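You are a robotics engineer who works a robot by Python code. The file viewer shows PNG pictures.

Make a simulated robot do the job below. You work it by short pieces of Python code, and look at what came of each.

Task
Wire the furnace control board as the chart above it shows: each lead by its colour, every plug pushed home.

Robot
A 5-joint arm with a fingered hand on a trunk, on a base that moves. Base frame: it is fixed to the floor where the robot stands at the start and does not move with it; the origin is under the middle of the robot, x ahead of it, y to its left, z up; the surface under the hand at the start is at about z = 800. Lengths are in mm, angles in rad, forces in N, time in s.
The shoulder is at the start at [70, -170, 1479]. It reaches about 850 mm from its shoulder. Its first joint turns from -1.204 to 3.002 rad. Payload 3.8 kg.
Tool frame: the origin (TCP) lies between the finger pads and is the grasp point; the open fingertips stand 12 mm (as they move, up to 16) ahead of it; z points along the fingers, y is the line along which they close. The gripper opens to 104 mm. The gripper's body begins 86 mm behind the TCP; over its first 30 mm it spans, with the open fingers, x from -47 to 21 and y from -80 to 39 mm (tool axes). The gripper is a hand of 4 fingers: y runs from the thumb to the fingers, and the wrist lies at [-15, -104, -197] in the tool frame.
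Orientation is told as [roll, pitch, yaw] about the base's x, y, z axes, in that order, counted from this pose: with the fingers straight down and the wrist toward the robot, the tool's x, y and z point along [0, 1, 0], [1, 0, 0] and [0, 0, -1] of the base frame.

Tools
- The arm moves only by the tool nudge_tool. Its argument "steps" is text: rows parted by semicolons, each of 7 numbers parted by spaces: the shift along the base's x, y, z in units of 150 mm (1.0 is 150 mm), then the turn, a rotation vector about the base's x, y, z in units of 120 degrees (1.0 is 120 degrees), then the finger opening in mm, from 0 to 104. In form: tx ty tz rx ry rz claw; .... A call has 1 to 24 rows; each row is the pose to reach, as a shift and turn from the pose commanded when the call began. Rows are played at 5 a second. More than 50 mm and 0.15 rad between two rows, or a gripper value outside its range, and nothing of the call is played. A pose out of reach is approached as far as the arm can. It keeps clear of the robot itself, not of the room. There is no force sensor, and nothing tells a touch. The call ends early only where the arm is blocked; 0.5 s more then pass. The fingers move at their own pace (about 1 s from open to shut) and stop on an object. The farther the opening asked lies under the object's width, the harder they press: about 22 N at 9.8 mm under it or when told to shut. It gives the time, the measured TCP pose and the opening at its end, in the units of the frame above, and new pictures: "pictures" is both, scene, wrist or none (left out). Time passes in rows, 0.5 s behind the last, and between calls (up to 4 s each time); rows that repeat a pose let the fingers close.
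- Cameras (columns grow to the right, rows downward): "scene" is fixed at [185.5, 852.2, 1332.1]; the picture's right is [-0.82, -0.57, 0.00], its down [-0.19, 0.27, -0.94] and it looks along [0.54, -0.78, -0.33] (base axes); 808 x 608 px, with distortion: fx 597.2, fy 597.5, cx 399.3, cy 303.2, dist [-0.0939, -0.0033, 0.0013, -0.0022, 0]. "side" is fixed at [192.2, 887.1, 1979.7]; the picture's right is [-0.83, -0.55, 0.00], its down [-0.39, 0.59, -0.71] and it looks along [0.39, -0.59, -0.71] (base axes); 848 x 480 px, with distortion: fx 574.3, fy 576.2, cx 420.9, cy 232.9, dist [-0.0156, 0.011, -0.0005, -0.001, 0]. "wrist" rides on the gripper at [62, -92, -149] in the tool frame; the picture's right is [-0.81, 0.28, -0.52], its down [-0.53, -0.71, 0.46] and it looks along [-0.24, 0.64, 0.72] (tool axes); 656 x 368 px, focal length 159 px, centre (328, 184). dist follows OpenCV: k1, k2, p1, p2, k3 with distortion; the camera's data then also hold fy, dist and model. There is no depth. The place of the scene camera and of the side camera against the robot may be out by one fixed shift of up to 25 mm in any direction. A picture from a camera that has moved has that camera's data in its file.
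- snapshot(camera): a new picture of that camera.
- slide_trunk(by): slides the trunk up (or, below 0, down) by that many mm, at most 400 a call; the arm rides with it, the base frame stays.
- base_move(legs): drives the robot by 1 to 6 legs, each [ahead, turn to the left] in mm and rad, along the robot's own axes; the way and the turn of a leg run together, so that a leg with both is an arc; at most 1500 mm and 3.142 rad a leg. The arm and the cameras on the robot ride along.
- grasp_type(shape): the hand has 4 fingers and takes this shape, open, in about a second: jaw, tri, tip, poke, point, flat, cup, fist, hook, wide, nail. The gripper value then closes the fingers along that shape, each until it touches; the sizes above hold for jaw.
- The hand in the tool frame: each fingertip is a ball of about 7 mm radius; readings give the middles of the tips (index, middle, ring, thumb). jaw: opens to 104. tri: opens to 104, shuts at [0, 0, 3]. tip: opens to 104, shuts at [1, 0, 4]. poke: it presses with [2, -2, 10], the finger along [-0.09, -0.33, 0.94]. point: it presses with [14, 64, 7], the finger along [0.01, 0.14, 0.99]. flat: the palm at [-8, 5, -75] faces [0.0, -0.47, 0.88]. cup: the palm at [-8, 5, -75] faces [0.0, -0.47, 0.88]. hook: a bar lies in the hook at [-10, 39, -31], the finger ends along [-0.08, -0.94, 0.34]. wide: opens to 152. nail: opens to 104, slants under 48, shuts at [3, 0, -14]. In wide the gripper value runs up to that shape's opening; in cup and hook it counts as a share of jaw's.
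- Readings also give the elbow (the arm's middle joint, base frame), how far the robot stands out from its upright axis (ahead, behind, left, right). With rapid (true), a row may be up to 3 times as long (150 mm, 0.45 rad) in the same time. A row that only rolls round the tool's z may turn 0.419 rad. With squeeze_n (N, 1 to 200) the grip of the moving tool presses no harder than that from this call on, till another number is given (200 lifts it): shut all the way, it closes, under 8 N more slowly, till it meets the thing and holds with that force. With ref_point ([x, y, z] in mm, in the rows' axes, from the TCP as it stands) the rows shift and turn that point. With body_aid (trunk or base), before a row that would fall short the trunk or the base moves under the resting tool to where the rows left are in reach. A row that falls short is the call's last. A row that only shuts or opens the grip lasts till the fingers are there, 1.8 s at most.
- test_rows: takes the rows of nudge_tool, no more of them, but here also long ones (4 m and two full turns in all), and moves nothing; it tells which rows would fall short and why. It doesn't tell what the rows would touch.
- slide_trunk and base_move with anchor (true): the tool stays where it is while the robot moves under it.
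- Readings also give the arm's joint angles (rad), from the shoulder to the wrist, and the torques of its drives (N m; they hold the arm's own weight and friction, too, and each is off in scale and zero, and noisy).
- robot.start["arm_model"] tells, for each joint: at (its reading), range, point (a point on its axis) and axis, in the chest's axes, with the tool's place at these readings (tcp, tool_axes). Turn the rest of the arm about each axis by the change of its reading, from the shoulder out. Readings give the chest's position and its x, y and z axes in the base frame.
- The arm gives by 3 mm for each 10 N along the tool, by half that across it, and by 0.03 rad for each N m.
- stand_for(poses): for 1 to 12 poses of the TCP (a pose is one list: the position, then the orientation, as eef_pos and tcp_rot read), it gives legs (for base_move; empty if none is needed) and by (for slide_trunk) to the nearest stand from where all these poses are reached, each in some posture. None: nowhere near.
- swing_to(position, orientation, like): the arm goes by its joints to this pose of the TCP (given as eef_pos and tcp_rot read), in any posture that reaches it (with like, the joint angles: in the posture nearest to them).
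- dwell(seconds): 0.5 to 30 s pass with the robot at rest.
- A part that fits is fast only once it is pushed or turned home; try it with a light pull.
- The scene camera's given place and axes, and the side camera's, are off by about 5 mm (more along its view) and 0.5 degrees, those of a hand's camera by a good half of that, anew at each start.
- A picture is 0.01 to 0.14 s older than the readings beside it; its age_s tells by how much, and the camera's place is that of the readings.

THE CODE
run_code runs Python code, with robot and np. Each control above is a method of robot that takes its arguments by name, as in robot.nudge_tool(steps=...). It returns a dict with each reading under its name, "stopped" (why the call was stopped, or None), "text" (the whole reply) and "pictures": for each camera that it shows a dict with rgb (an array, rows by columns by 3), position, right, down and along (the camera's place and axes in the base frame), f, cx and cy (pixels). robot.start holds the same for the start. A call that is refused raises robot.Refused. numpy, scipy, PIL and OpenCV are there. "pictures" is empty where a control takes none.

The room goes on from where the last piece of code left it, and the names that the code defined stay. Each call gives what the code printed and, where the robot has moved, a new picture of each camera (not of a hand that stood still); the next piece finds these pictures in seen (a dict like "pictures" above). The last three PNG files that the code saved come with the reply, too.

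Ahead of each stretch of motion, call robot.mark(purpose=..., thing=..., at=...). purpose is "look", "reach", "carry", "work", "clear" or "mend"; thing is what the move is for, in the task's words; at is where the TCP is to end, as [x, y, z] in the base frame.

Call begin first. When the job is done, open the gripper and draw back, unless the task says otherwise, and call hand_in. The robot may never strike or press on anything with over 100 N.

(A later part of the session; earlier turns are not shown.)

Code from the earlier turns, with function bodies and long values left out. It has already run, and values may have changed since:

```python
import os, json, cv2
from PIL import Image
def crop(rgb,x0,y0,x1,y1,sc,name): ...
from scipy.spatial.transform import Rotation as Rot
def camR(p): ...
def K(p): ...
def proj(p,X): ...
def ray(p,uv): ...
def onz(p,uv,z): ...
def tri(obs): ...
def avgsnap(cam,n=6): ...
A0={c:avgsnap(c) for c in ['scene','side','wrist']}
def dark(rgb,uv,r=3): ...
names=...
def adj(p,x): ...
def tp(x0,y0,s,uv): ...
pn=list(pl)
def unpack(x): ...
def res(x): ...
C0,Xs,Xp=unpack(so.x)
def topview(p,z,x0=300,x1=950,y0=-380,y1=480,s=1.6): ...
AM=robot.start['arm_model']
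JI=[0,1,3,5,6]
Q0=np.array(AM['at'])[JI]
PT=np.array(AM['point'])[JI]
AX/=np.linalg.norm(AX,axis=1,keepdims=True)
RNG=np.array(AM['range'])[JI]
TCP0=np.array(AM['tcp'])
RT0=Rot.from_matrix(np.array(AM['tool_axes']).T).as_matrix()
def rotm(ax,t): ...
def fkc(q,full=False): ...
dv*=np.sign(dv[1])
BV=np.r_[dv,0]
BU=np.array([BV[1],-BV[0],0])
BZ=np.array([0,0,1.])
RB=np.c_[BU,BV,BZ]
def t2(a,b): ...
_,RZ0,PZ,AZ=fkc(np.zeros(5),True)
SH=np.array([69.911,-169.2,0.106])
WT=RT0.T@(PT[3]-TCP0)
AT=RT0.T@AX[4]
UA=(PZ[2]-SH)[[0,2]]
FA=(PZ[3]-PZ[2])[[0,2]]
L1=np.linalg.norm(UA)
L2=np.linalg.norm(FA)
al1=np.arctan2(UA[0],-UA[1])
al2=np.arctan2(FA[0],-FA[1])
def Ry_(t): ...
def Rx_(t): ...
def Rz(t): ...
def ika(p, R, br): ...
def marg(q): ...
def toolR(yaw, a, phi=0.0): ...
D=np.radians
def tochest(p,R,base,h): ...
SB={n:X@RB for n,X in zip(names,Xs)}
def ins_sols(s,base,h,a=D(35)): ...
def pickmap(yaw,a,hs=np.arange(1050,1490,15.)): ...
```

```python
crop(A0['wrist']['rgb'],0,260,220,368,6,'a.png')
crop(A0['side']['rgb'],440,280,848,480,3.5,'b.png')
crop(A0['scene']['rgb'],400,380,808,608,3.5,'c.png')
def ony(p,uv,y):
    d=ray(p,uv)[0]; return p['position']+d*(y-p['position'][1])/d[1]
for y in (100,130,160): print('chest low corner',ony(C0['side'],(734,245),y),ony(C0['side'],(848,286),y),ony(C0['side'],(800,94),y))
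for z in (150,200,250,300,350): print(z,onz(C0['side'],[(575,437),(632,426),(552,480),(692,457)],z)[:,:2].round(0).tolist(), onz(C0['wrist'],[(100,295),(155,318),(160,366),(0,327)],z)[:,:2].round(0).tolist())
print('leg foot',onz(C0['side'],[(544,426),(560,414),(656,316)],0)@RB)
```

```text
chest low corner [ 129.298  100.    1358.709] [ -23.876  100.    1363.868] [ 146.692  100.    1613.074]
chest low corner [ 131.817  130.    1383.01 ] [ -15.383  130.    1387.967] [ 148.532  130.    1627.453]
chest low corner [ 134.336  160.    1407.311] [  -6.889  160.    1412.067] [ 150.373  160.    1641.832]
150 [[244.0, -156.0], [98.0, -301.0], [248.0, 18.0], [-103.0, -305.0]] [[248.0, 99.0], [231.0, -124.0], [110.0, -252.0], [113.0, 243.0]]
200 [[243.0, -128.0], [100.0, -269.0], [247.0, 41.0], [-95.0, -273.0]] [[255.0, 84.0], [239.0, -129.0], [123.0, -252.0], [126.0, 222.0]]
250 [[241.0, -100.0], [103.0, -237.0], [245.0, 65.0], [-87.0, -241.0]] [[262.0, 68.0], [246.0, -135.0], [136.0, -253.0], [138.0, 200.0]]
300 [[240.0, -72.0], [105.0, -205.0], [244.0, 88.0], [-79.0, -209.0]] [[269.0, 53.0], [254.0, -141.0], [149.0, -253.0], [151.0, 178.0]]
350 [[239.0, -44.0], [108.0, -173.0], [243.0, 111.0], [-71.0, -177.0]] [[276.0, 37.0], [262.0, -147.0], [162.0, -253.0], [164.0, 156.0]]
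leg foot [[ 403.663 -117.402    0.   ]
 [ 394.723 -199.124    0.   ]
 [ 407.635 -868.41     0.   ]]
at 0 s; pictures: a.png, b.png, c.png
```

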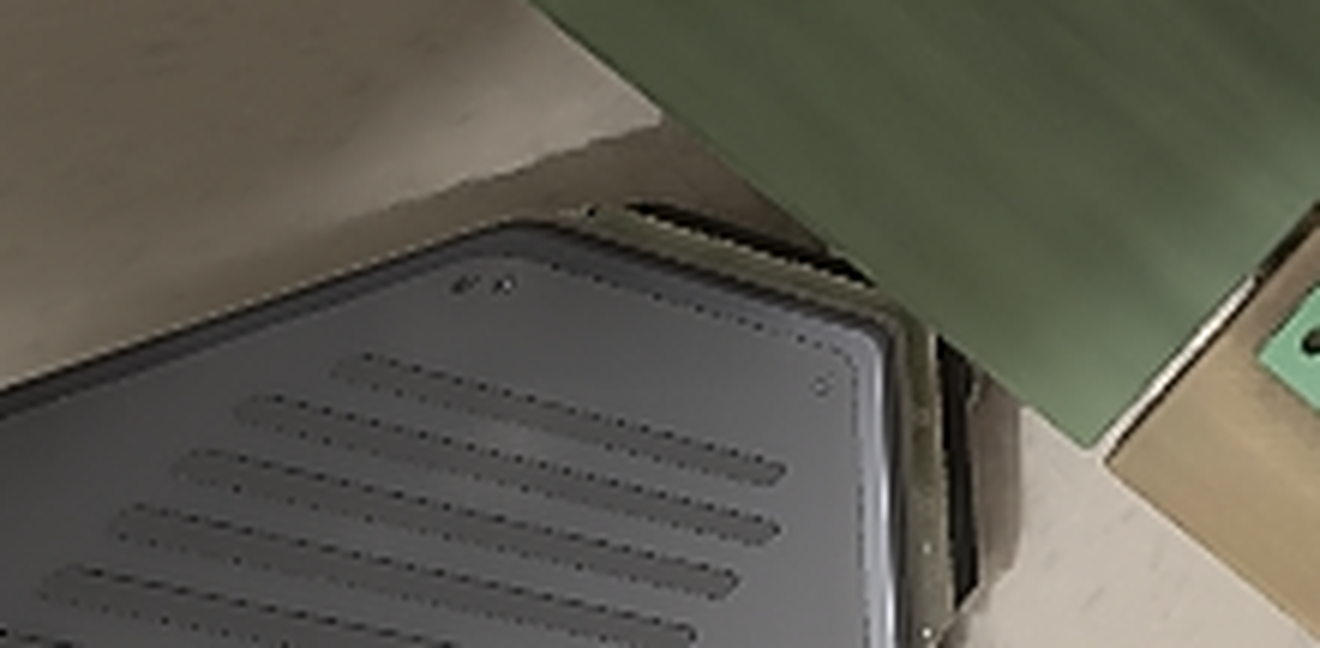

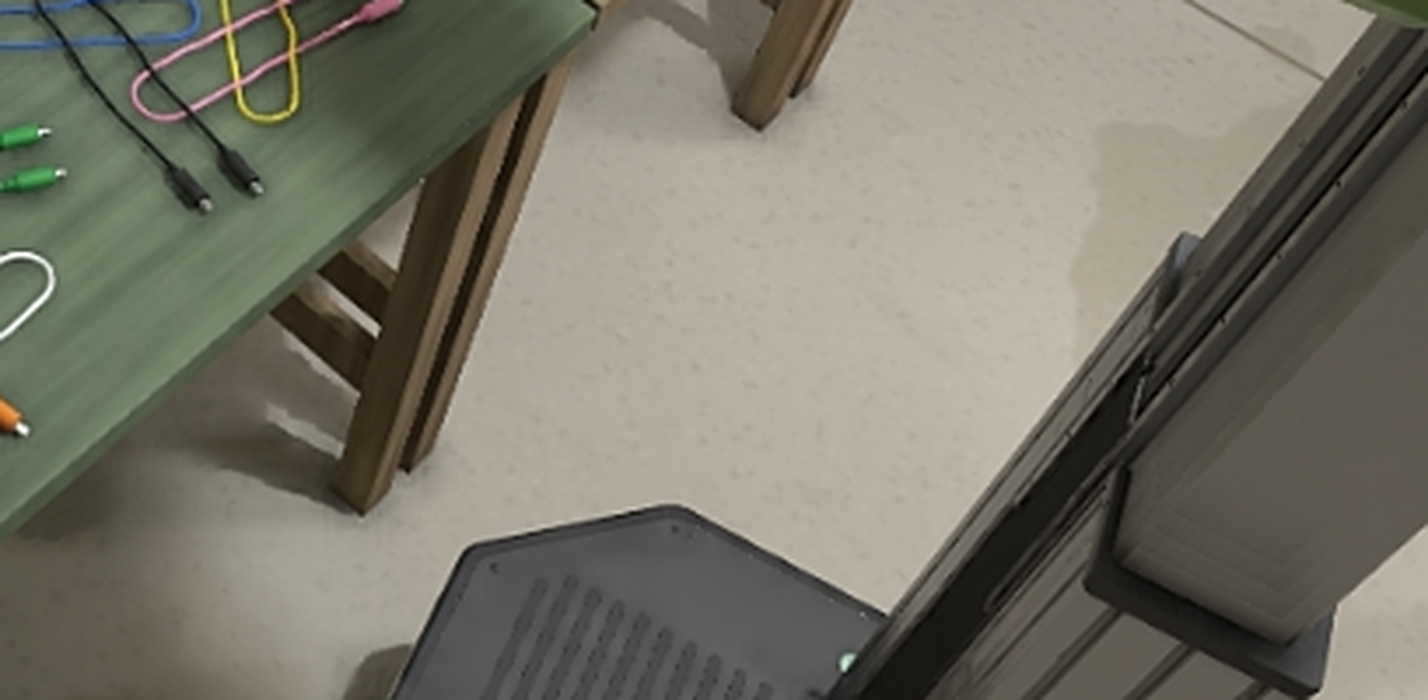

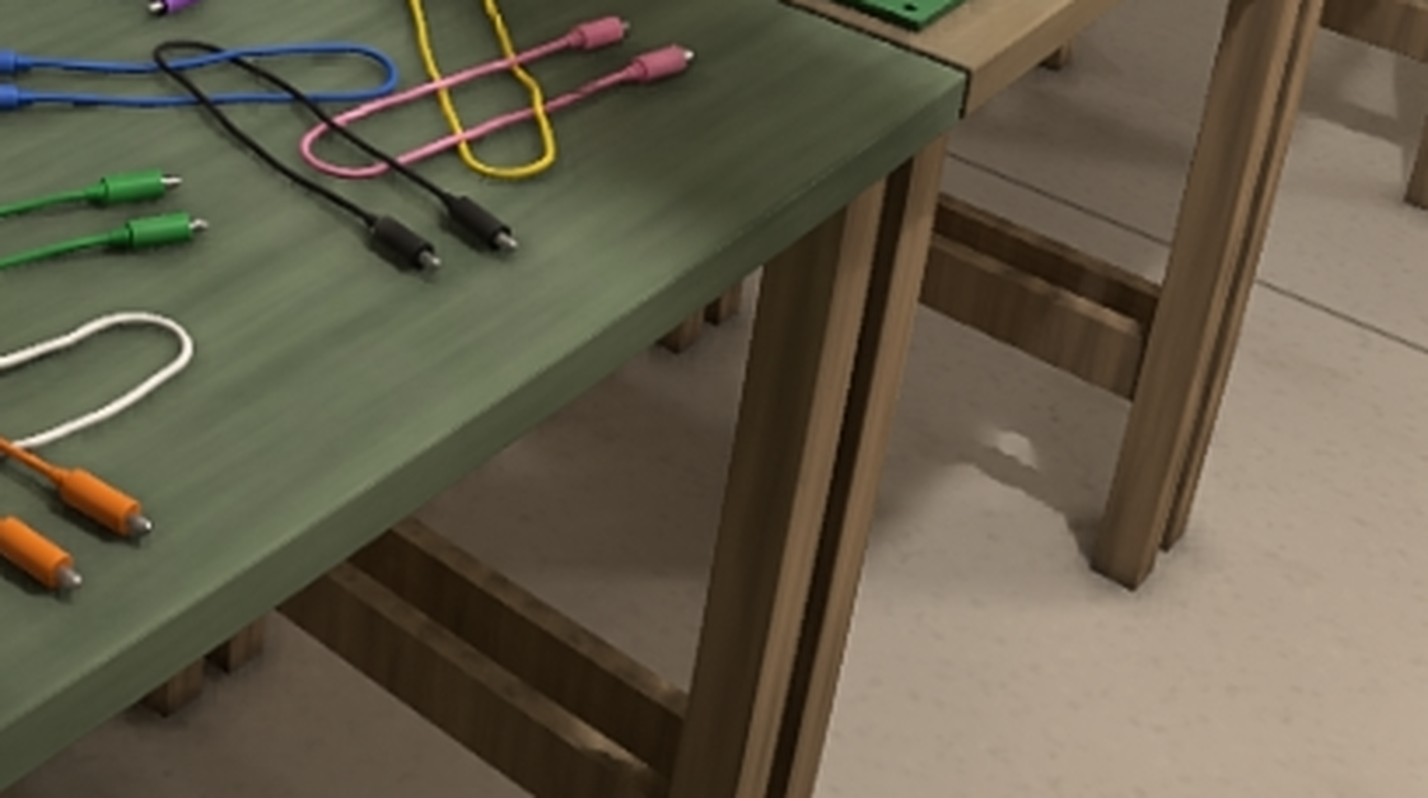

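```python
def zoom(p,X,r=30,sc=8):
    u,v=proj(p,X)[0]; u=int(round(u));v=int(round(v))
    return np.array(Image.fromarray(p['rgb']).crop((u-r,v-r,u+r,v+r)).resize((2*r*sc,2*r*sc),Image.LANCZOS))
cs=['scene','side','wrist']
Image.fromarray(np.vstack([np.hstack([zoom(C0[c],X,24,10) for c in cs]) for X in [(735,265,803),(640,-20,803)]])).save('a.png')
Image.fromarray(np.vstack([np.hstack([zoom(C0[c],X,30,8) for c in cs]) for X in [(525,-70,803),(590,300,803)]])).save('b.png')
Image.fromarray(np.vstack([np.hstack([zoom(C0[c],X,24,10) for c in cs]) for X in [(610,112,806),(490,55,806)]])).save('c.png')
```

```text
at 0 s; pictures: a.png, b.png, c.png
```

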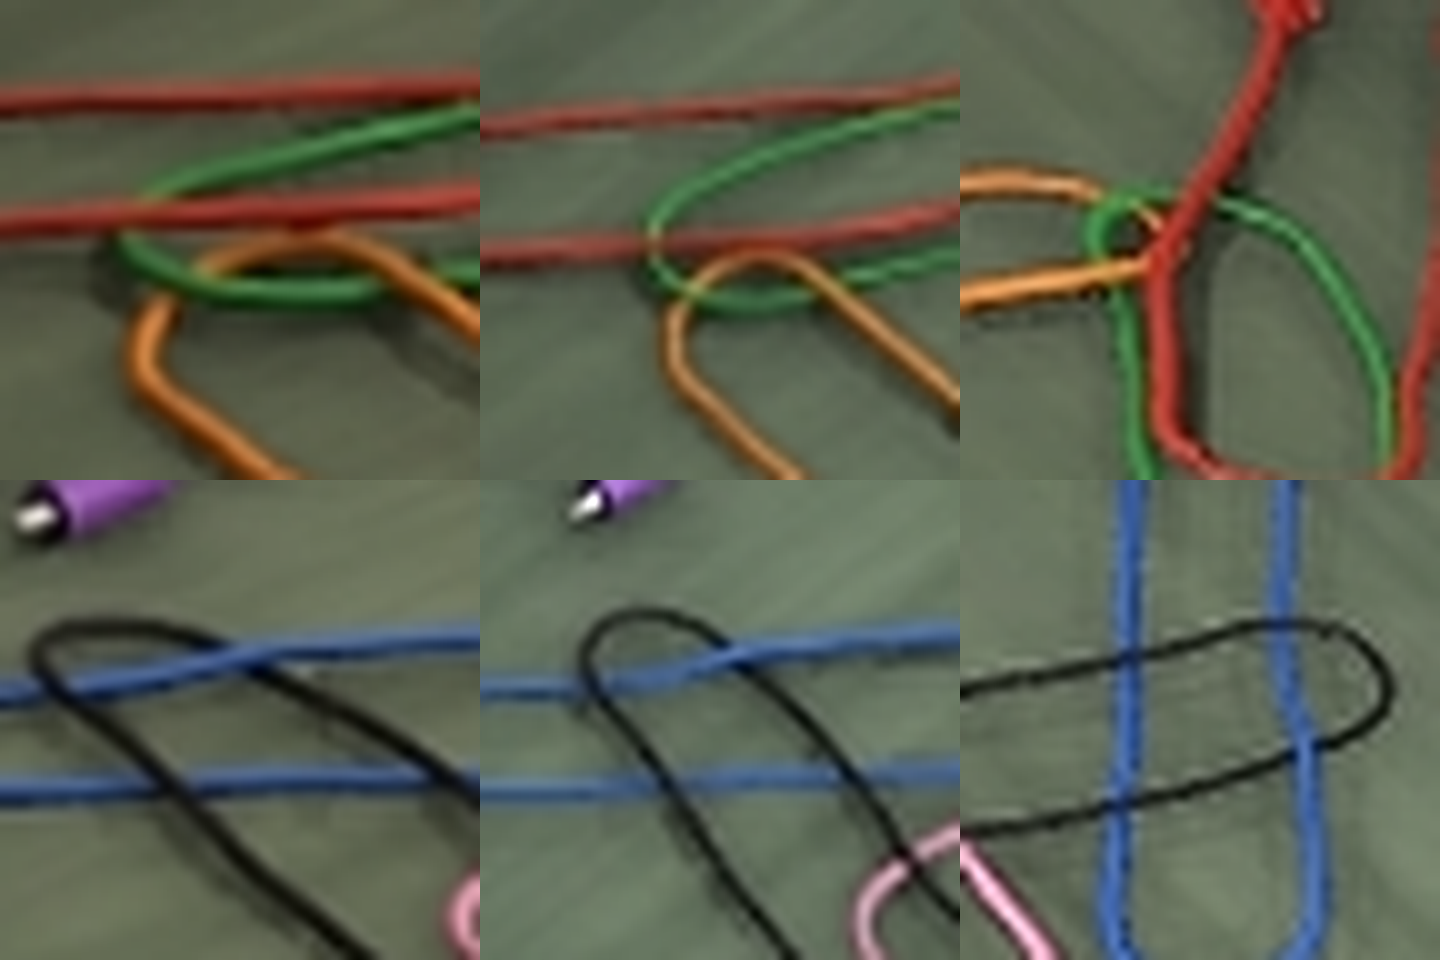

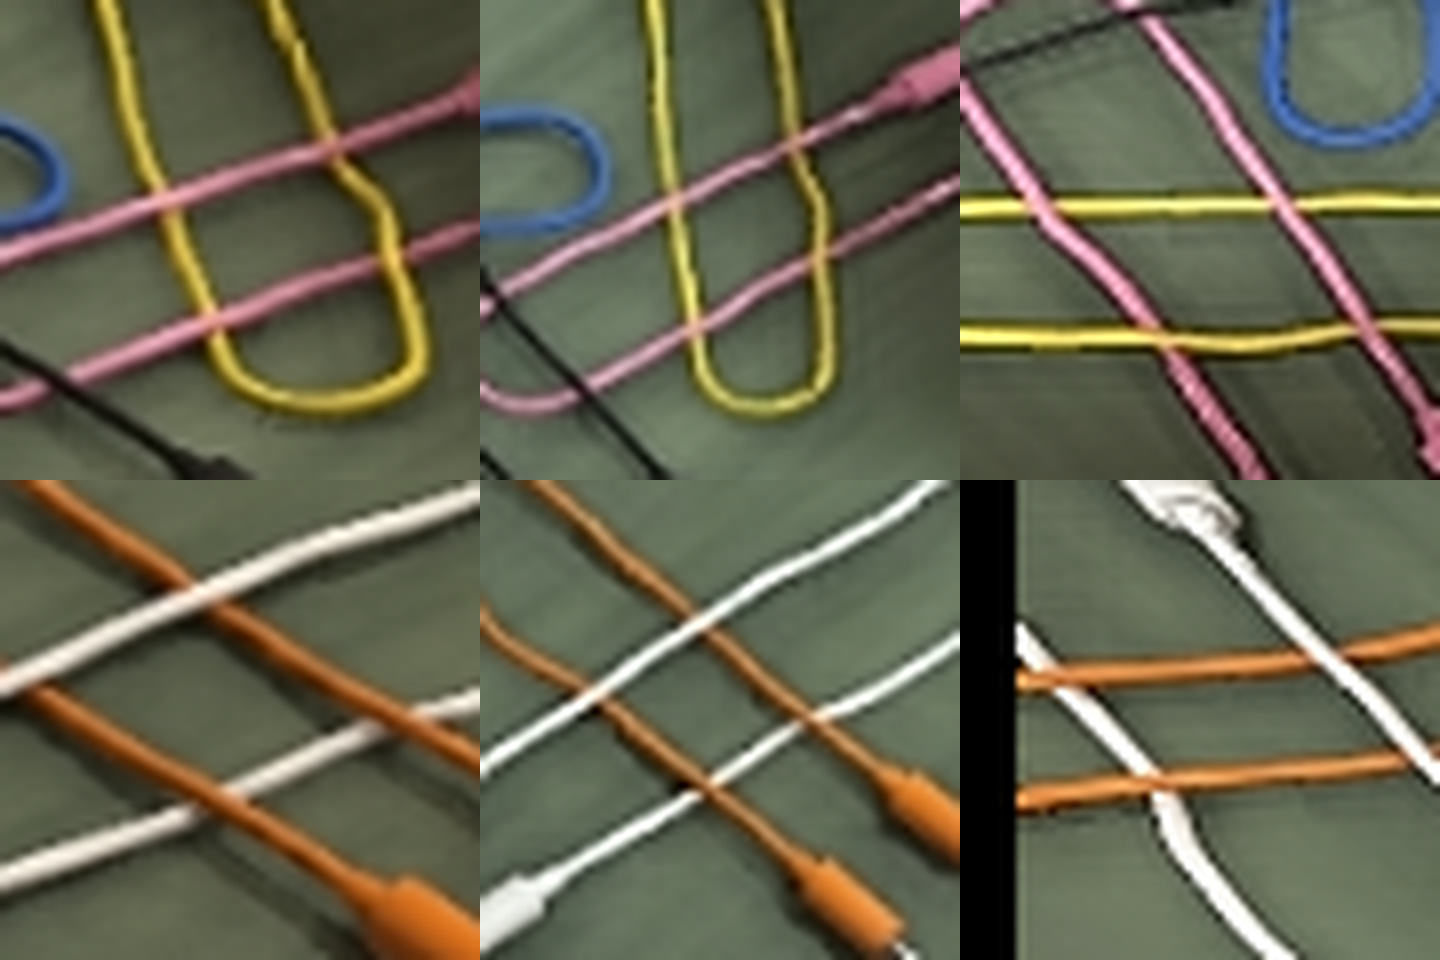

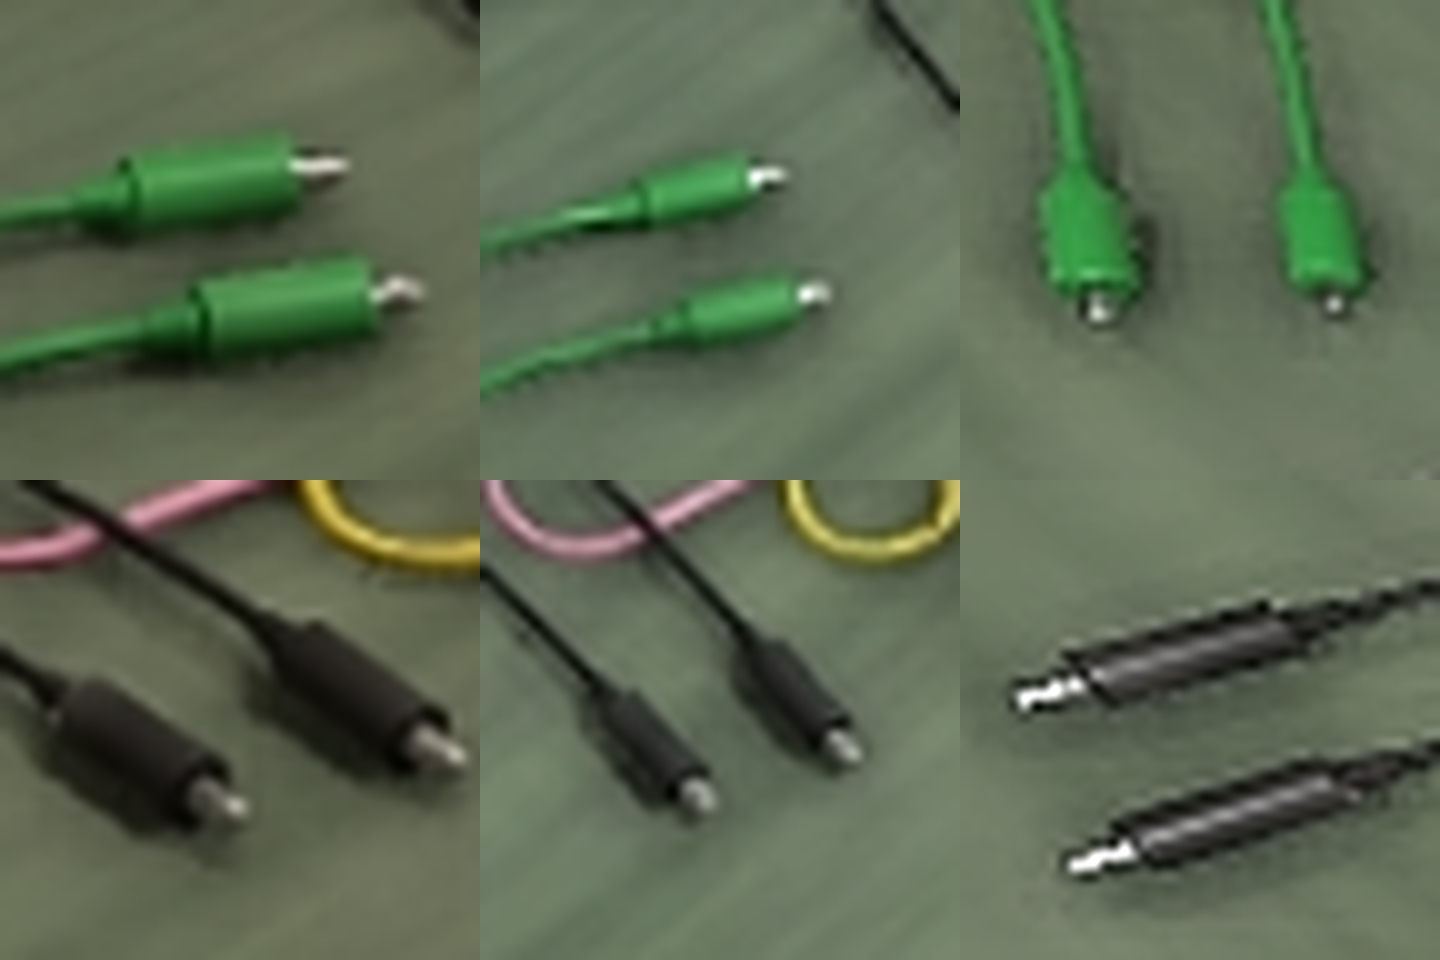

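```python
R00=np.array([[0,1,0],[1,0,0],[0,0,-1.]]).T
def rpy2R(r): return Rot.from_euler('xyz',r).as_matrix()@R00
def R2rpy(R): return Rot.from_matrix(R@R00.T).as_euler('xyz')
def rowstr(poses,p0,R0,claws):
    out=[]
    for (p,R),c in zip(poses,np.broadcast_to(claws,len(poses))):
        t=(np.array(p)-p0)/150; r=Rot.from_matrix(R@R0.T).as_rotvec()/D(120)
        out.append(' '.join('%.5f'%x for x in np.r_[t,r])+' %.1f'%c)
    return '; '.join(out)
p0=np.array([501.2,-320.2,1154.3]);R0=RT0
for d in [(0,-10,0),(0,-30,0),(0,-60,0),(0,-100,0),(0,40,0),(60,0,0),(0,0,-100)]:
    pp=p0+np.array(d); q,r,_,_=ika(pp-[0,0,1480],R0,1)
    hs=np.arange(1200,1700,2.); qq,rr,_,_=ika(pp-hs[:,None]*BZ,np.broadcast_to(R0,(len(hs),3,3)),1)
    t=robot.test_rows(steps=rowstr([(pp,R0)],p0,R0,103)); print(d,round(float(r),4),hs[np.nanargmin(abs(rr))],t['text'])
print(t)
qt=np.array([0.7,0.3,1.2,-1.4,1.8]); ps=[fkc(Q0+(qt-Q0)*s) for s in np.linspace(0,1,21)[1:]]; ps=[(p+[0,0,1480],R) for p,R in ps]
print(np.array([p for p,R in ps]).round(0)[::2])
print(robot.test_rows(steps=rowstr(ps,p0,R0,103))['text'])
```

```text
(0, -10, 0) 0.0066 1482.0 every row is in reach
fingertips at the last pose, as now bent (base frame): [[559.0, -324.0, 1150.0], [560.0, -341.0, 1149.0], [560.0, -358.0, 1153.0], [442.0, -330.0, 1151.0]]
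(0, -30, 0) 0.0204 1488.0 would fall short: row 1 (row 1: the arm can't take that pose from this posture; short by 11.0 mm and 0.0 rad; no clear posture reaches the last pose from here; with body_aid the robot looks for a place from which the rows are in reach)
fingertips at the last pose, as now bent (base frame): [[559.0, -344.0, 1150.0], [560.0, -361.0, 1149.0], [560.0, -378.0, 1153.0], [442.0, -350.0, 1151.0]]
(0, -60, 0) 0.0429 1494.0 would fall short: row 1 (row 1: the arm can't take that pose from this posture; short by 41.0 mm and 0.0 rad; no clear posture reaches the last pose from here; with body_aid the robot looks for a place from which the rows are in reach)
fingertips at the last pose, as now bent (base frame): [[559.0, -374.0, 1150.0], [560.0, -391.0, 1149.0], [560.0, -408.0, 1153.0], [442.0, -380.0, 1151.0]]
(0, -100, 0) 0.0693 1498.0 would fall short: row 1 (row 1: the arm can't take that pose from this posture; short by 81.0 mm and 0.0 rad; no clear posture reaches the last pose from here; with body_aid the robot looks for a place from which the rows are in reach)
fingertips at the last pose, as now bent (base frame): [[559.0, -414.0, 1150.0], [560.0, -431.0, 1149.0], [560.0, -448.0, 1153.0], [442.0, -420.0, 1151.0]]
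(0, 40, 0) -0.0178 1470.0 would fall short: row 1 (row 1: joint 2 at its end (1 is at the shoulder); short by 11.0 mm and 0.017 rad; no clear posture reaches the last pose from here; with body_aid the robot looks for a place from which the rows are in reach)
fingertips at the last pose, as now bent (base frame): [[559.0, -274.0, 1150.0], [560.0, -291.0, 1149.0], [560.0, -308.0, 1153.0], [442.0, -280.0, 1151.0]]
(60, 0, 0) -0.0484 1450.0 would fall short: row 1 (row 1: the arm can't take that pose from this posture; short by 51.0 mm and 0.0 rad; no clear posture reaches the last pose from here; it does with the tool turned by [-0.367, -0.367, 0.0] rad about the base axes; with body_aid the robot looks for a place from which the rows are in reach)
fingertips at the last pose, as now bent (base frame): [[619.0, -314.0, 1150.0], [620.0, -331.0, 1149.0], [620.0, -348.0, 1153.0], [502.0, -320.0, 1151.0]]
(0, 0, -100) -0.1958 1380.0 would fall short: row 1 (row 1: the arm can't take that pose from this posture; short by 97.0 mm and 0.0 rad; the last pose is in reach with the trunk moved by -100.0 mm; with body_aid the robot looks for a place from which the rows are in reach)
fingertips at the last pose, as now bent (base frame): [[559.0, -314.0, 1050.0], [560.0, -331.0, 1049.0], [560.0, -348.0, 1053.0], [442.0, -320.0, 1051.0]]
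{'stopped': None, 'text': "would fall short: row 1 (row 1: the arm can't take that pose from this posture; short by 97.0 mm and 0.0 rad; the last pose is in reach with the trunk moved by -100.0 mm; with body_aid the robot looks for a place from which the rows are in reach)\nfingertips at the last pose, as now bent (base frame): [[559.0, -314.0, 1050.0], [560.0, -331.0, 1049.0], [560.0, -348.0, 1053.0], [442.0, -320.0, 1051.0]]", 'would fall short': "row 1 (row 1: the arm can't take that pose from this posture; short by 97.0 mm and 0.0 rad; the last pose is in reach with the trunk moved by -100.0 mm; with body_aid the robot looks for a place from which the rows are in reach)", 'fingertips at the last pose, as now bent (base frame)': [[559.0, -314.0, 1050.0], [560.0, -331.0, 1049.0], [560.0, -348.0, 1053.0], [442.0, -320.0, 1051.0]], 'pictures': {}}
[[ 532. -359. 1188.]
 [ 569. -442. 1253.]
 [ 574. -524. 1302.]
 [ 558. -596. 1322.]
 [ 537. -648. 1311.]
 [ 525. -671. 1273.]
 [ 533. -659. 1220.]
 [ 565. -610. 1168.]
 [ 616. -525. 1133.]
 [ 674. -410. 1127.]]
every row is in reach
fingertips at the last pose, as now bent (base frame): [[705.0, -397.0, 1113.0], [692.0, -393.0, 1103.0], [676.0, -390.0, 1097.0], [704.0, -290.0, 1159.0]]
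at 0 s; pictures: scene, wrist, side
```

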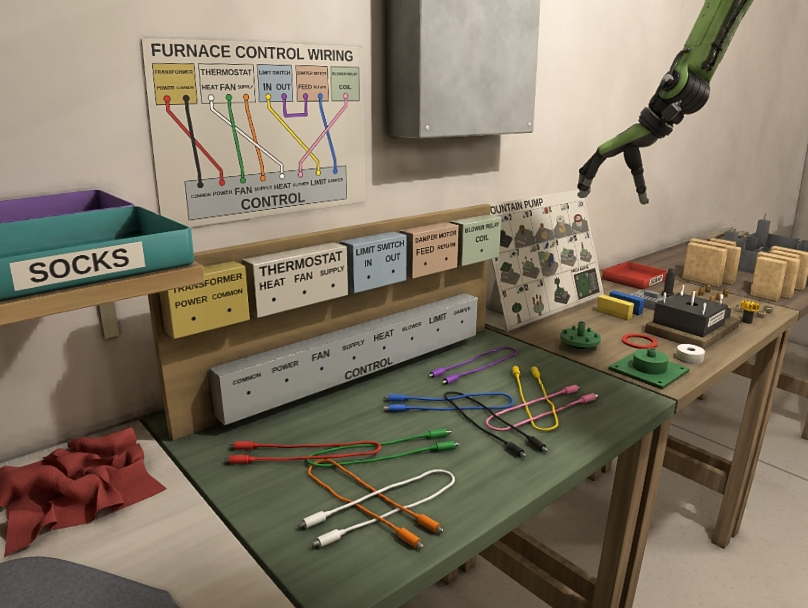

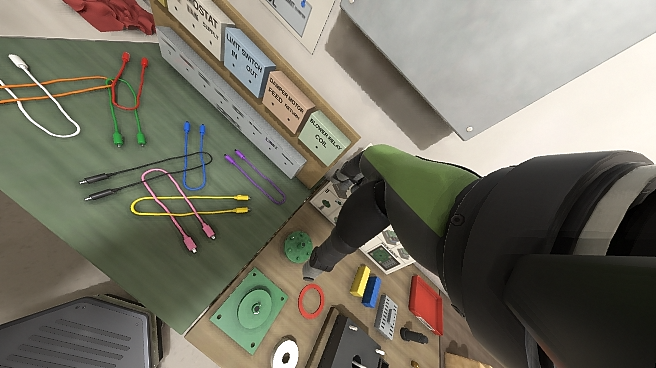

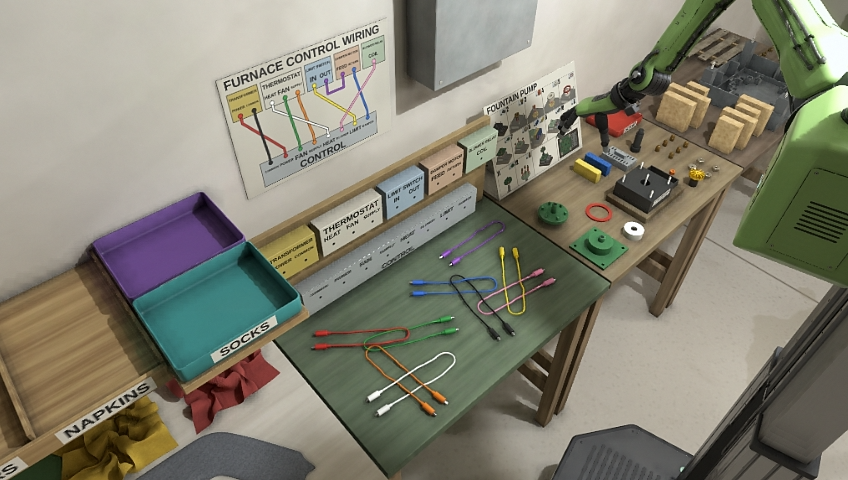

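```python
robot.mark(purpose='reach',thing='red lead plug',at=[857,308,807])
r=robot.grasp_type(shape='tip'); print(r['text'])
sn={c:robot.snapshot(camera=c)['pictures'][c] for c in cs}
crop(sn['scene']['rgb'],560,70,720,220,7,'a.png')
crop(sn['side']['rgb'],540,50,680,160,8,'b.png')
crop(sn['wrist']['rgb'],280,120,480,300,6,'c.png')
```

```text
clock: 0.9
eef_pos: [501.8, -320.1, 1152.2]
tcp_rot: [0.0, 0.002, -0.001]
opening: 103.4
shape: tip
fingertips: [[1.8, 58.4, 3.4], [-9.2, -3.9, -42.2], [-25.5, -7.0, -50.0], [0.2, -58.9, 2.2]]
joint angles: [-0.925, 2.407, 0.0, 2.004, 0.0, -0.433, 2.407]
joint torques: [10.12, 6.76, -0.28, -0.98, -0.03, -0.41, 0.04]
elbow: [289.3, -396.3, 1607.6]
trunk travel left (down, up): [-931.0, 9.0]
robot x, y, heading: [-1.7, -2.4, -0.003]
stands out: [568.0, 272.0, 309.0, 473.0]
chest position: [0.4, -0.7, 1480.0]
chest axes: [[1.0, 0.0, 0.0], [0.0, 1.0, 0.0002], [0.0, -0.0002, 1.0]]
at 1 s; pictures: scene, wrist, side, a.png, b.png, c.png
```

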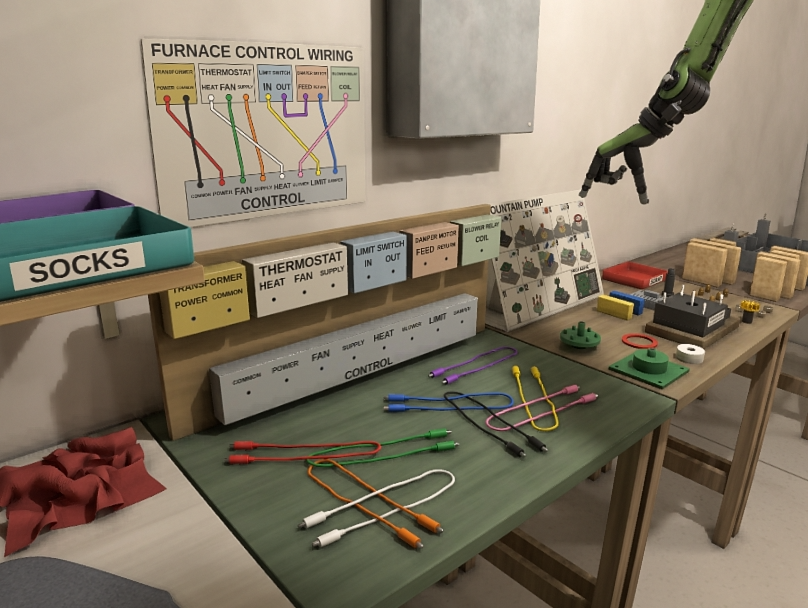

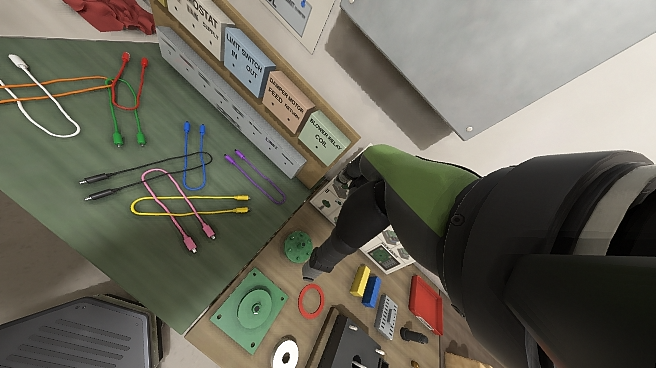

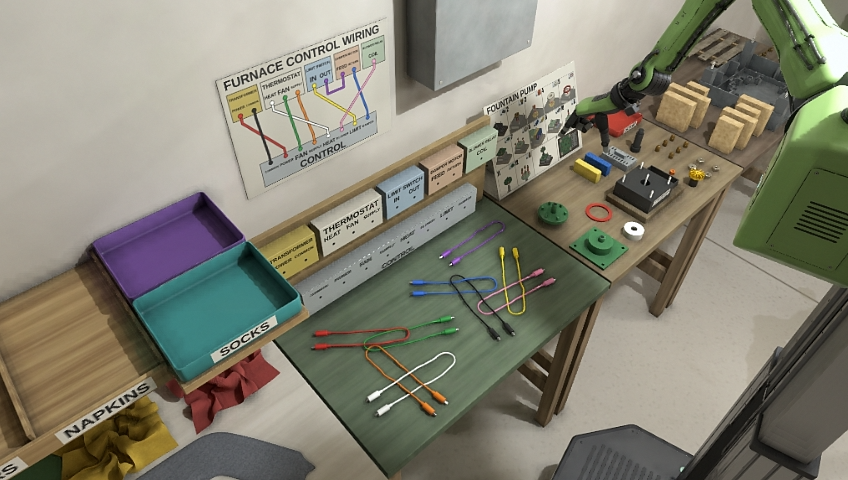

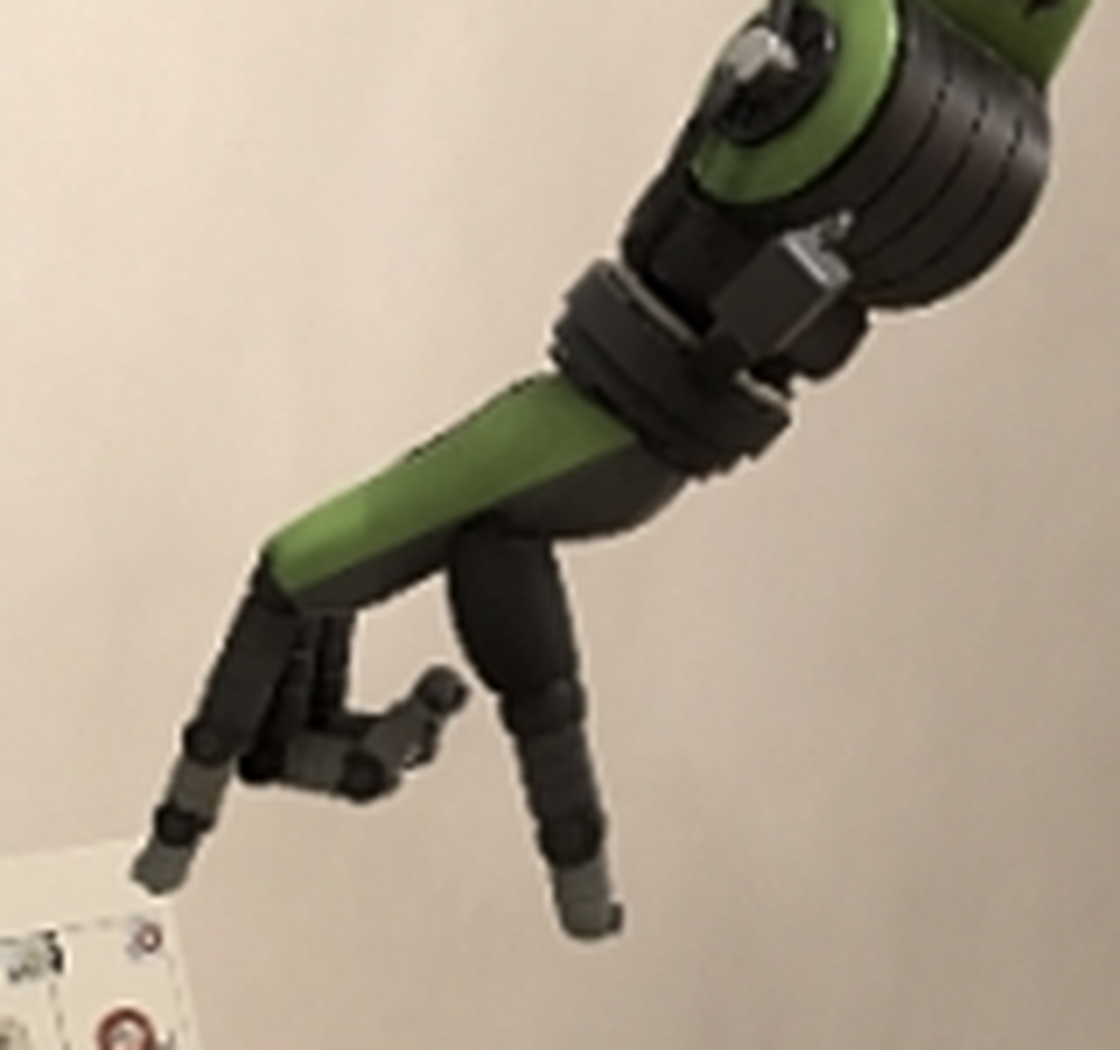

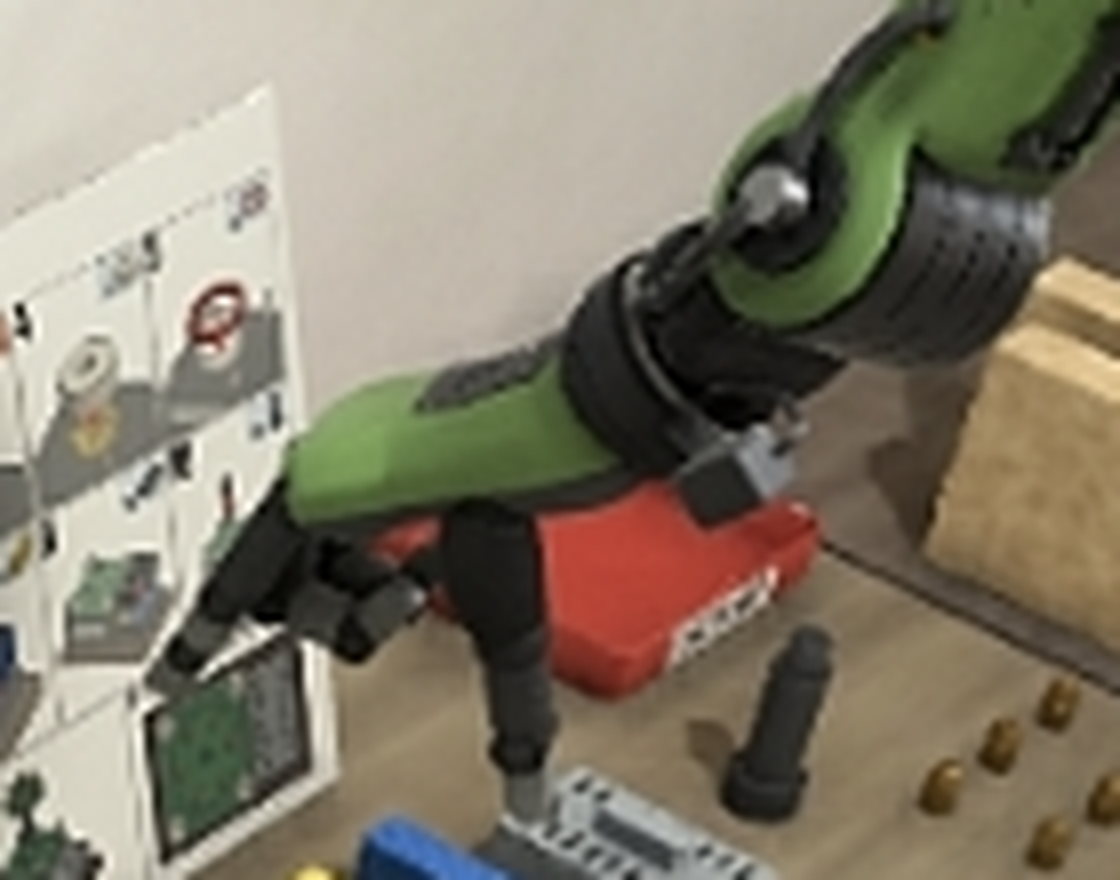

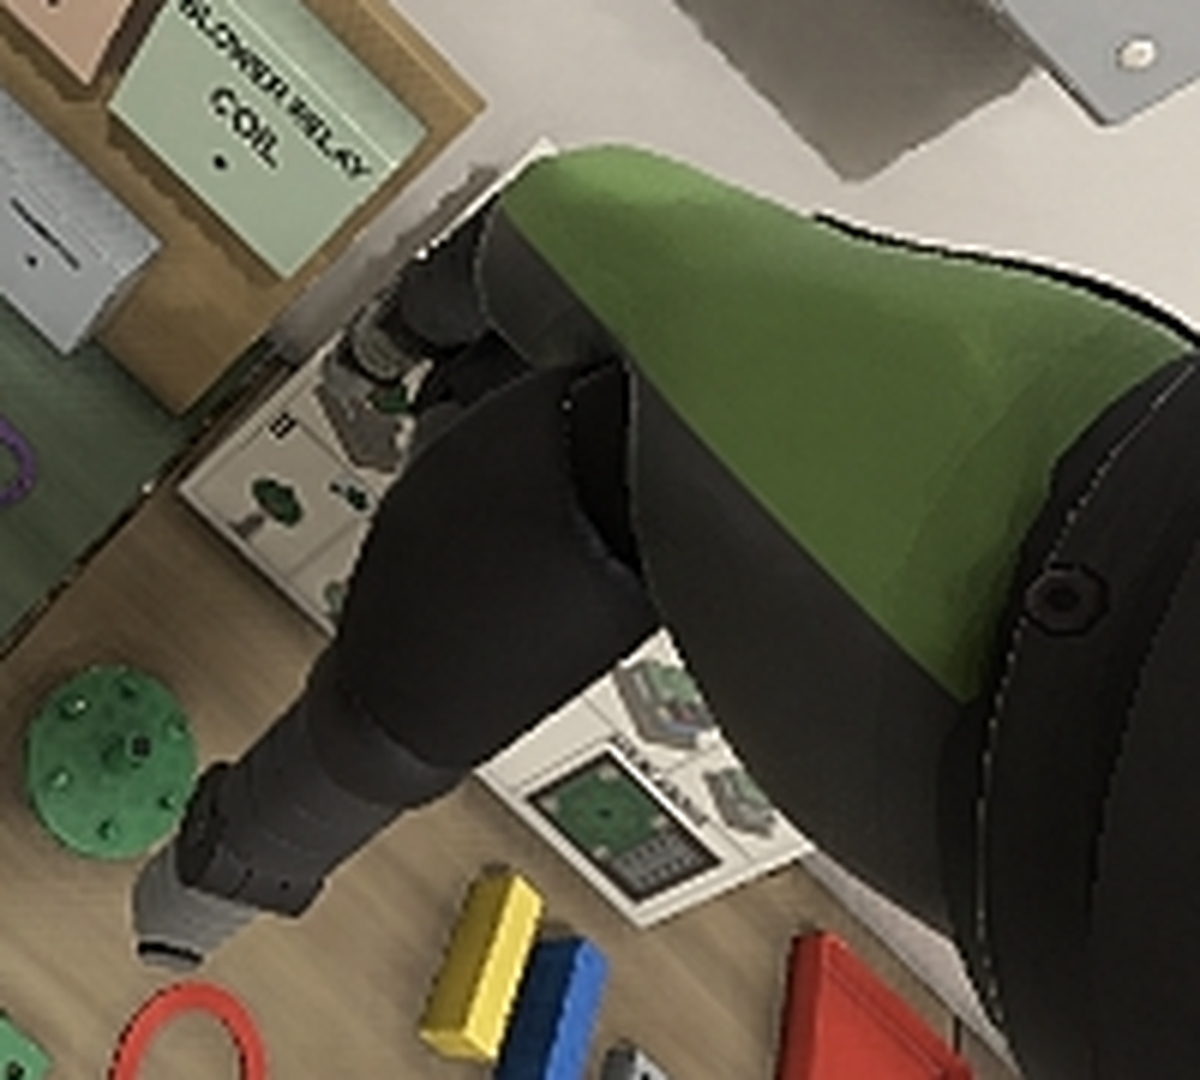

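```python
import time
YB=np.arctan2(BU[1],BU[0])
HS=np.array([[3,24,-14,8],[6,32,-25,8],[8,38,-35,9],[11,37,-55,9],[13,35,-75,11],
 [0,-26,-16,8.5],[0,-30,-33,9],[0,-33,-48,10],[0,-30,-72,15],[0,-28,-95,14],
 [-10,37,-30,9],[-10,24,-28,8],[-10,12,-27,8],[-9,-4,-42,7],[-29,30,-40,9],[-27,8,-35,8],[-25,-7,-50,7],[-30,33,-62,9]]
 +[[x,y,z,16] for x in(-31,-12,8) for y,z in((26,-82),(0,-97),(-26,-110))]
 +[[-15,-52,-127,37],[-15,-72,-153,36],[-15,-104,-197,50],[66,-101,-159,23],[40,-75,-140,12]],float)
BOX={'table':(375,960,-2000,2000,760,800),'ctrl':(802.5,845,-75,522,819,910),'upper':(802.5,845,-133,586,983,1082),'board':(843,865,-150,602,800,1101),
 'wall':(950,1100,-3000,3000,0,3000),'ebox':(852,960,-325,55,1243,1700),'shelf':(565,960,615,1600,1130,1220),'items':(380,950,-900,-178,800,880),'card':(720,950,-600,-178,800,1110),'cloth':(375,950,665,1600,800,860)}
extra={}
def boxes(skip=()): return np.array([v for k,v in {**BOX,**extra}.items() if k not in skip],float),[k for k in {**BOX,**extra} if k not in skip]
def spheres(p,R,el,sh):
    hs=p[...,None,:]+np.einsum('...ij,kj->...ki',R,HS[:,:3]); W=p+R@WT
    s=np.linspace(0.15,1,7)[:,None]; fa=W[...,None,:]+(el-W)[...,None,:]*s; s2=np.linspace(0.2,0.8,4)[:,None]; ua=el[...,None,:]+(sh-el)[...,None,:]*s2
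    return np.concatenate([hs,fa,ua],-2),np.r_[HS[:,3],np.linspace(42,62,7),[62]*4]
def clear(p,R,el,sh,skip=(),who=False):
    c,rad=spheres(p,R,el,sh); B,nm=boxes(skip); lo=B[:,0::2];hi=B[:,1::2]
    d=np.maximum(np.maximum(lo-c[...,None,:],c[...,None,:]-hi),0); d=np.linalg.norm(d,axis=-1)-rad[:,None]
    d[...,len(HS)-5:,:]-=12   # extra margin for wrist, camera, arm
    if who:
        i,j=np.unravel_index(d.argmin(),d.shape); return round(float(d.min()),1),int(i),nm[j]
    return d.min((-1,-2))
def selfclear(pc,Rc,el):
    c,rad=spheres(pc,Rc,el,np.broadcast_to(SH,el.shape)); c=c[...,:-4,:];rad=rad[:-4]
    lo=np.array([[-200,-135,-130],[-240,-110,-1500]]);hi=np.array([[140,135,170],[20,110,0]])
    d=np.maximum(np.maximum(lo-c[...,None,:],c[...,None,:]-hi),0); return (np.linalg.norm(d,axis=-1)-rad[:,None]).min((-1,-2))
LEGS=np.array([[400,-110],[400,-200],[400,600],[400,700],[440,-110],[440,600]])
def baseok(b):
    b=np.asarray(b,float); d=np.linalg.norm(b[...,None,:2]-LEGS,axis=-1).min(-1)
    mast=b[...,0]+np.max([x*np.cos(b[...,2])-y*np.sin(b[...,2]) for x in(-240,20) for y in(-120,120)],0)
    return (d>350)&(mast<340)&(b[...,0]<=200)
def evalpose(p,R,B,h,br):
    # board-frame pose, bases B(n,3), heights h(n)
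    Rb=Rz(B[:,2]); o=np.c_[B[:,:2],h]; pc=np.einsum('ni,nij->nj',p-o,Rb); Rc=np.swapaxes(Rb,1,2)@R
    q,r,el,W=ika(pc,Rc,br); return q,r,el,pc,Rc,Rb,o
def feas(p,R,B,hs,tol=0.03,mm=0.1,cl=3,brs=(0,1)):
    n=len(B); BB=np.repeat(B,len(hs),0); hh=np.tile(hs,n); idx=np.repeat(np.arange(n),len(hs)); out=[]
    for br in brs:
        q,r,el,pc,Rc,Rb,o=evalpose(p,R,BB,hh,br)
        with np.errstate(invalid='ignore'): k=np.where((abs(r)<tol)&(marg(q)>mm)&(q[:,2]>0.4))[0]
        if len(k)==0: continue
        elw=np.einsum('nij,nj->ni',Rb[k],el[k])+o[k]; shw=Rb[k]@SH+o[k]
        c=np.concatenate([clear(np.broadcast_to(p,(len(kk),3)),np.broadcast_to(R,(len(kk),3,3)),elw[kk],shw[kk]) for kk in np.array_split(np.arange(len(k)),len(k)//2000+1)])
        s=selfclear(pc[k],Rc[k],el[k]); g=(c>cl)&(s>25); k=k[g]
        out.append(np.c_[idx[k],hh[k],r[k],c[g],q[k]])
    return np.vstack(out) if out else np.zeros((0,9))
GP=np.array([1.,0,3.5])   # pinch point in the tool frame
GB=np.array(np.meshgrid(np.arange(-100,201,25.),np.arange(-250,901,25.),D(np.arange(-45,151,5.)),indexing='ij')).reshape(3,-1).T
GB=GB[baseok(GB)]; HH_=np.arange(1020,1486,15.)
def pickfeas(c,yaw,B=GB,As=(35,),**kw):
    o=[]
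    for a in As:
        R=toolR(yaw,D(a)); f=feas(np.array([c[0],c[1],808])-R@GP,R,B,HH_,**kw); o.append(np.c_[f,np.full(len(f),a)])
    return np.vstack(o)
def insfeas(n,B,phis,a=35,**kw):
    o=[]
    for ph in phis:
        R=toolR(0,D(a),D(ph)); f=feas(SB[n]-[17,0,0]-R@GP,R,B,HH_[::2],tol=0.04,**kw); o.append(np.c_[f,np.full(len(f),ph)])
    return np.vstack(o)
PB={n:X@RB for n,X in zip(pn,Xp)}
PY={'red':52,'blue':51,'purple':91,'white':90,'green':-125,'orange':-172,'black':179,'pink':-99,'yellow':-43}
t=time.time()
for n in pn:
    f=pickfeas(PB[n],D(PY[n[:-1]])); b=GB[np.unique(f[:,0]).astype(int)]
    print(n,PB[n].round(),len(b), (b.min(0)*[1,1,57.3]).round() if len(b) else '',(b.max(0)*[1,1,57.3]).round() if len(b) else '', 'br1:',(f[:,5]>1.57).sum(),'br0:',(f[:,5]<1.57).sum())
print(time.time()-t)
```

```text
red1 [750. 517. 806.] 2035 [-100.  -75.  -25.] [200. 900. 140.] br1: 546 br0: 4710
red2 [718. 540. 806.] 2134 [-100. -100.  -25.] [200. 900. 145.] br1: 494 br0: 5163
blue1 [716. 230. 806.] 2183 [-100. -250.  -25.] [175. 750. 140.] br1: 736 br0: 5769
blue2 [686. 254. 806.] 2167 [-100. -250.  -25.] [150. 875. 150.] br1: 681 br0: 5711
green1 [578. 256. 806.] 13 [ 50. -50.  55.] [150. 150.  85.] br1: 18 br0: 0
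green2 [544. 273. 807.] 34 [  25. -125.   55.] [175. 175. 100.] br1: 52 br0: 0
purple1 [742. 101. 807.] 1160 [-100. -250.   10.] [200. 500. 140.] br1: 792 br0: 999
purple2 [703. 101. 807.] 1360 [-100. -250.    5.] [200. 475. 145.] br1: 863 br0: 1472
yellow1 [644. -23. 807.] 204 [-100.  125.   15.] [200. 675.  60.] br1: 0 br0: 390
yellow2 [616. -50. 806.] 250 [-100. -250.   15.] [200. 675.  80.] br1: 0 br0: 459
pink1 [525. -40. 807.] 46 [50. 75. 15.] [200. 375.  25.] br1: 0 br0: 59
pink2 [484. -37. 806.] 65 [ 0. 75. 15.] [200. 400.  25.] br1: 0 br0: 98
black1 [467. 197. 806.] 792 [-100. -250.    5.] [200. 550. 145.] br1: 560 br0: 331
black2 [453. 159. 807.] 781 [-100. -250.    0.] [200. 525. 145.] br1: 560 br0: 334
white1 [529. 526. 807.] 2062 [-100. -250.  -10.] [125. 900. 150.] br1: 335 br0: 6519
white2 [489. 530. 806.] 1884 [-100. -250.  -10.] [125. 900. 150.] br1: 221 br0: 5541
orange1 [425. 453. 806.] 903 [-100. -175.   10.] [200. 750. 150.] br1: 572 br0: 431
orange2 [428. 417. 806.] 857 [-100. -225.    5.] [150. 750. 150.] br1: 539 br0: 408
53.531893253326416
at 1 s; pictures: none, as the robot has not moved
```

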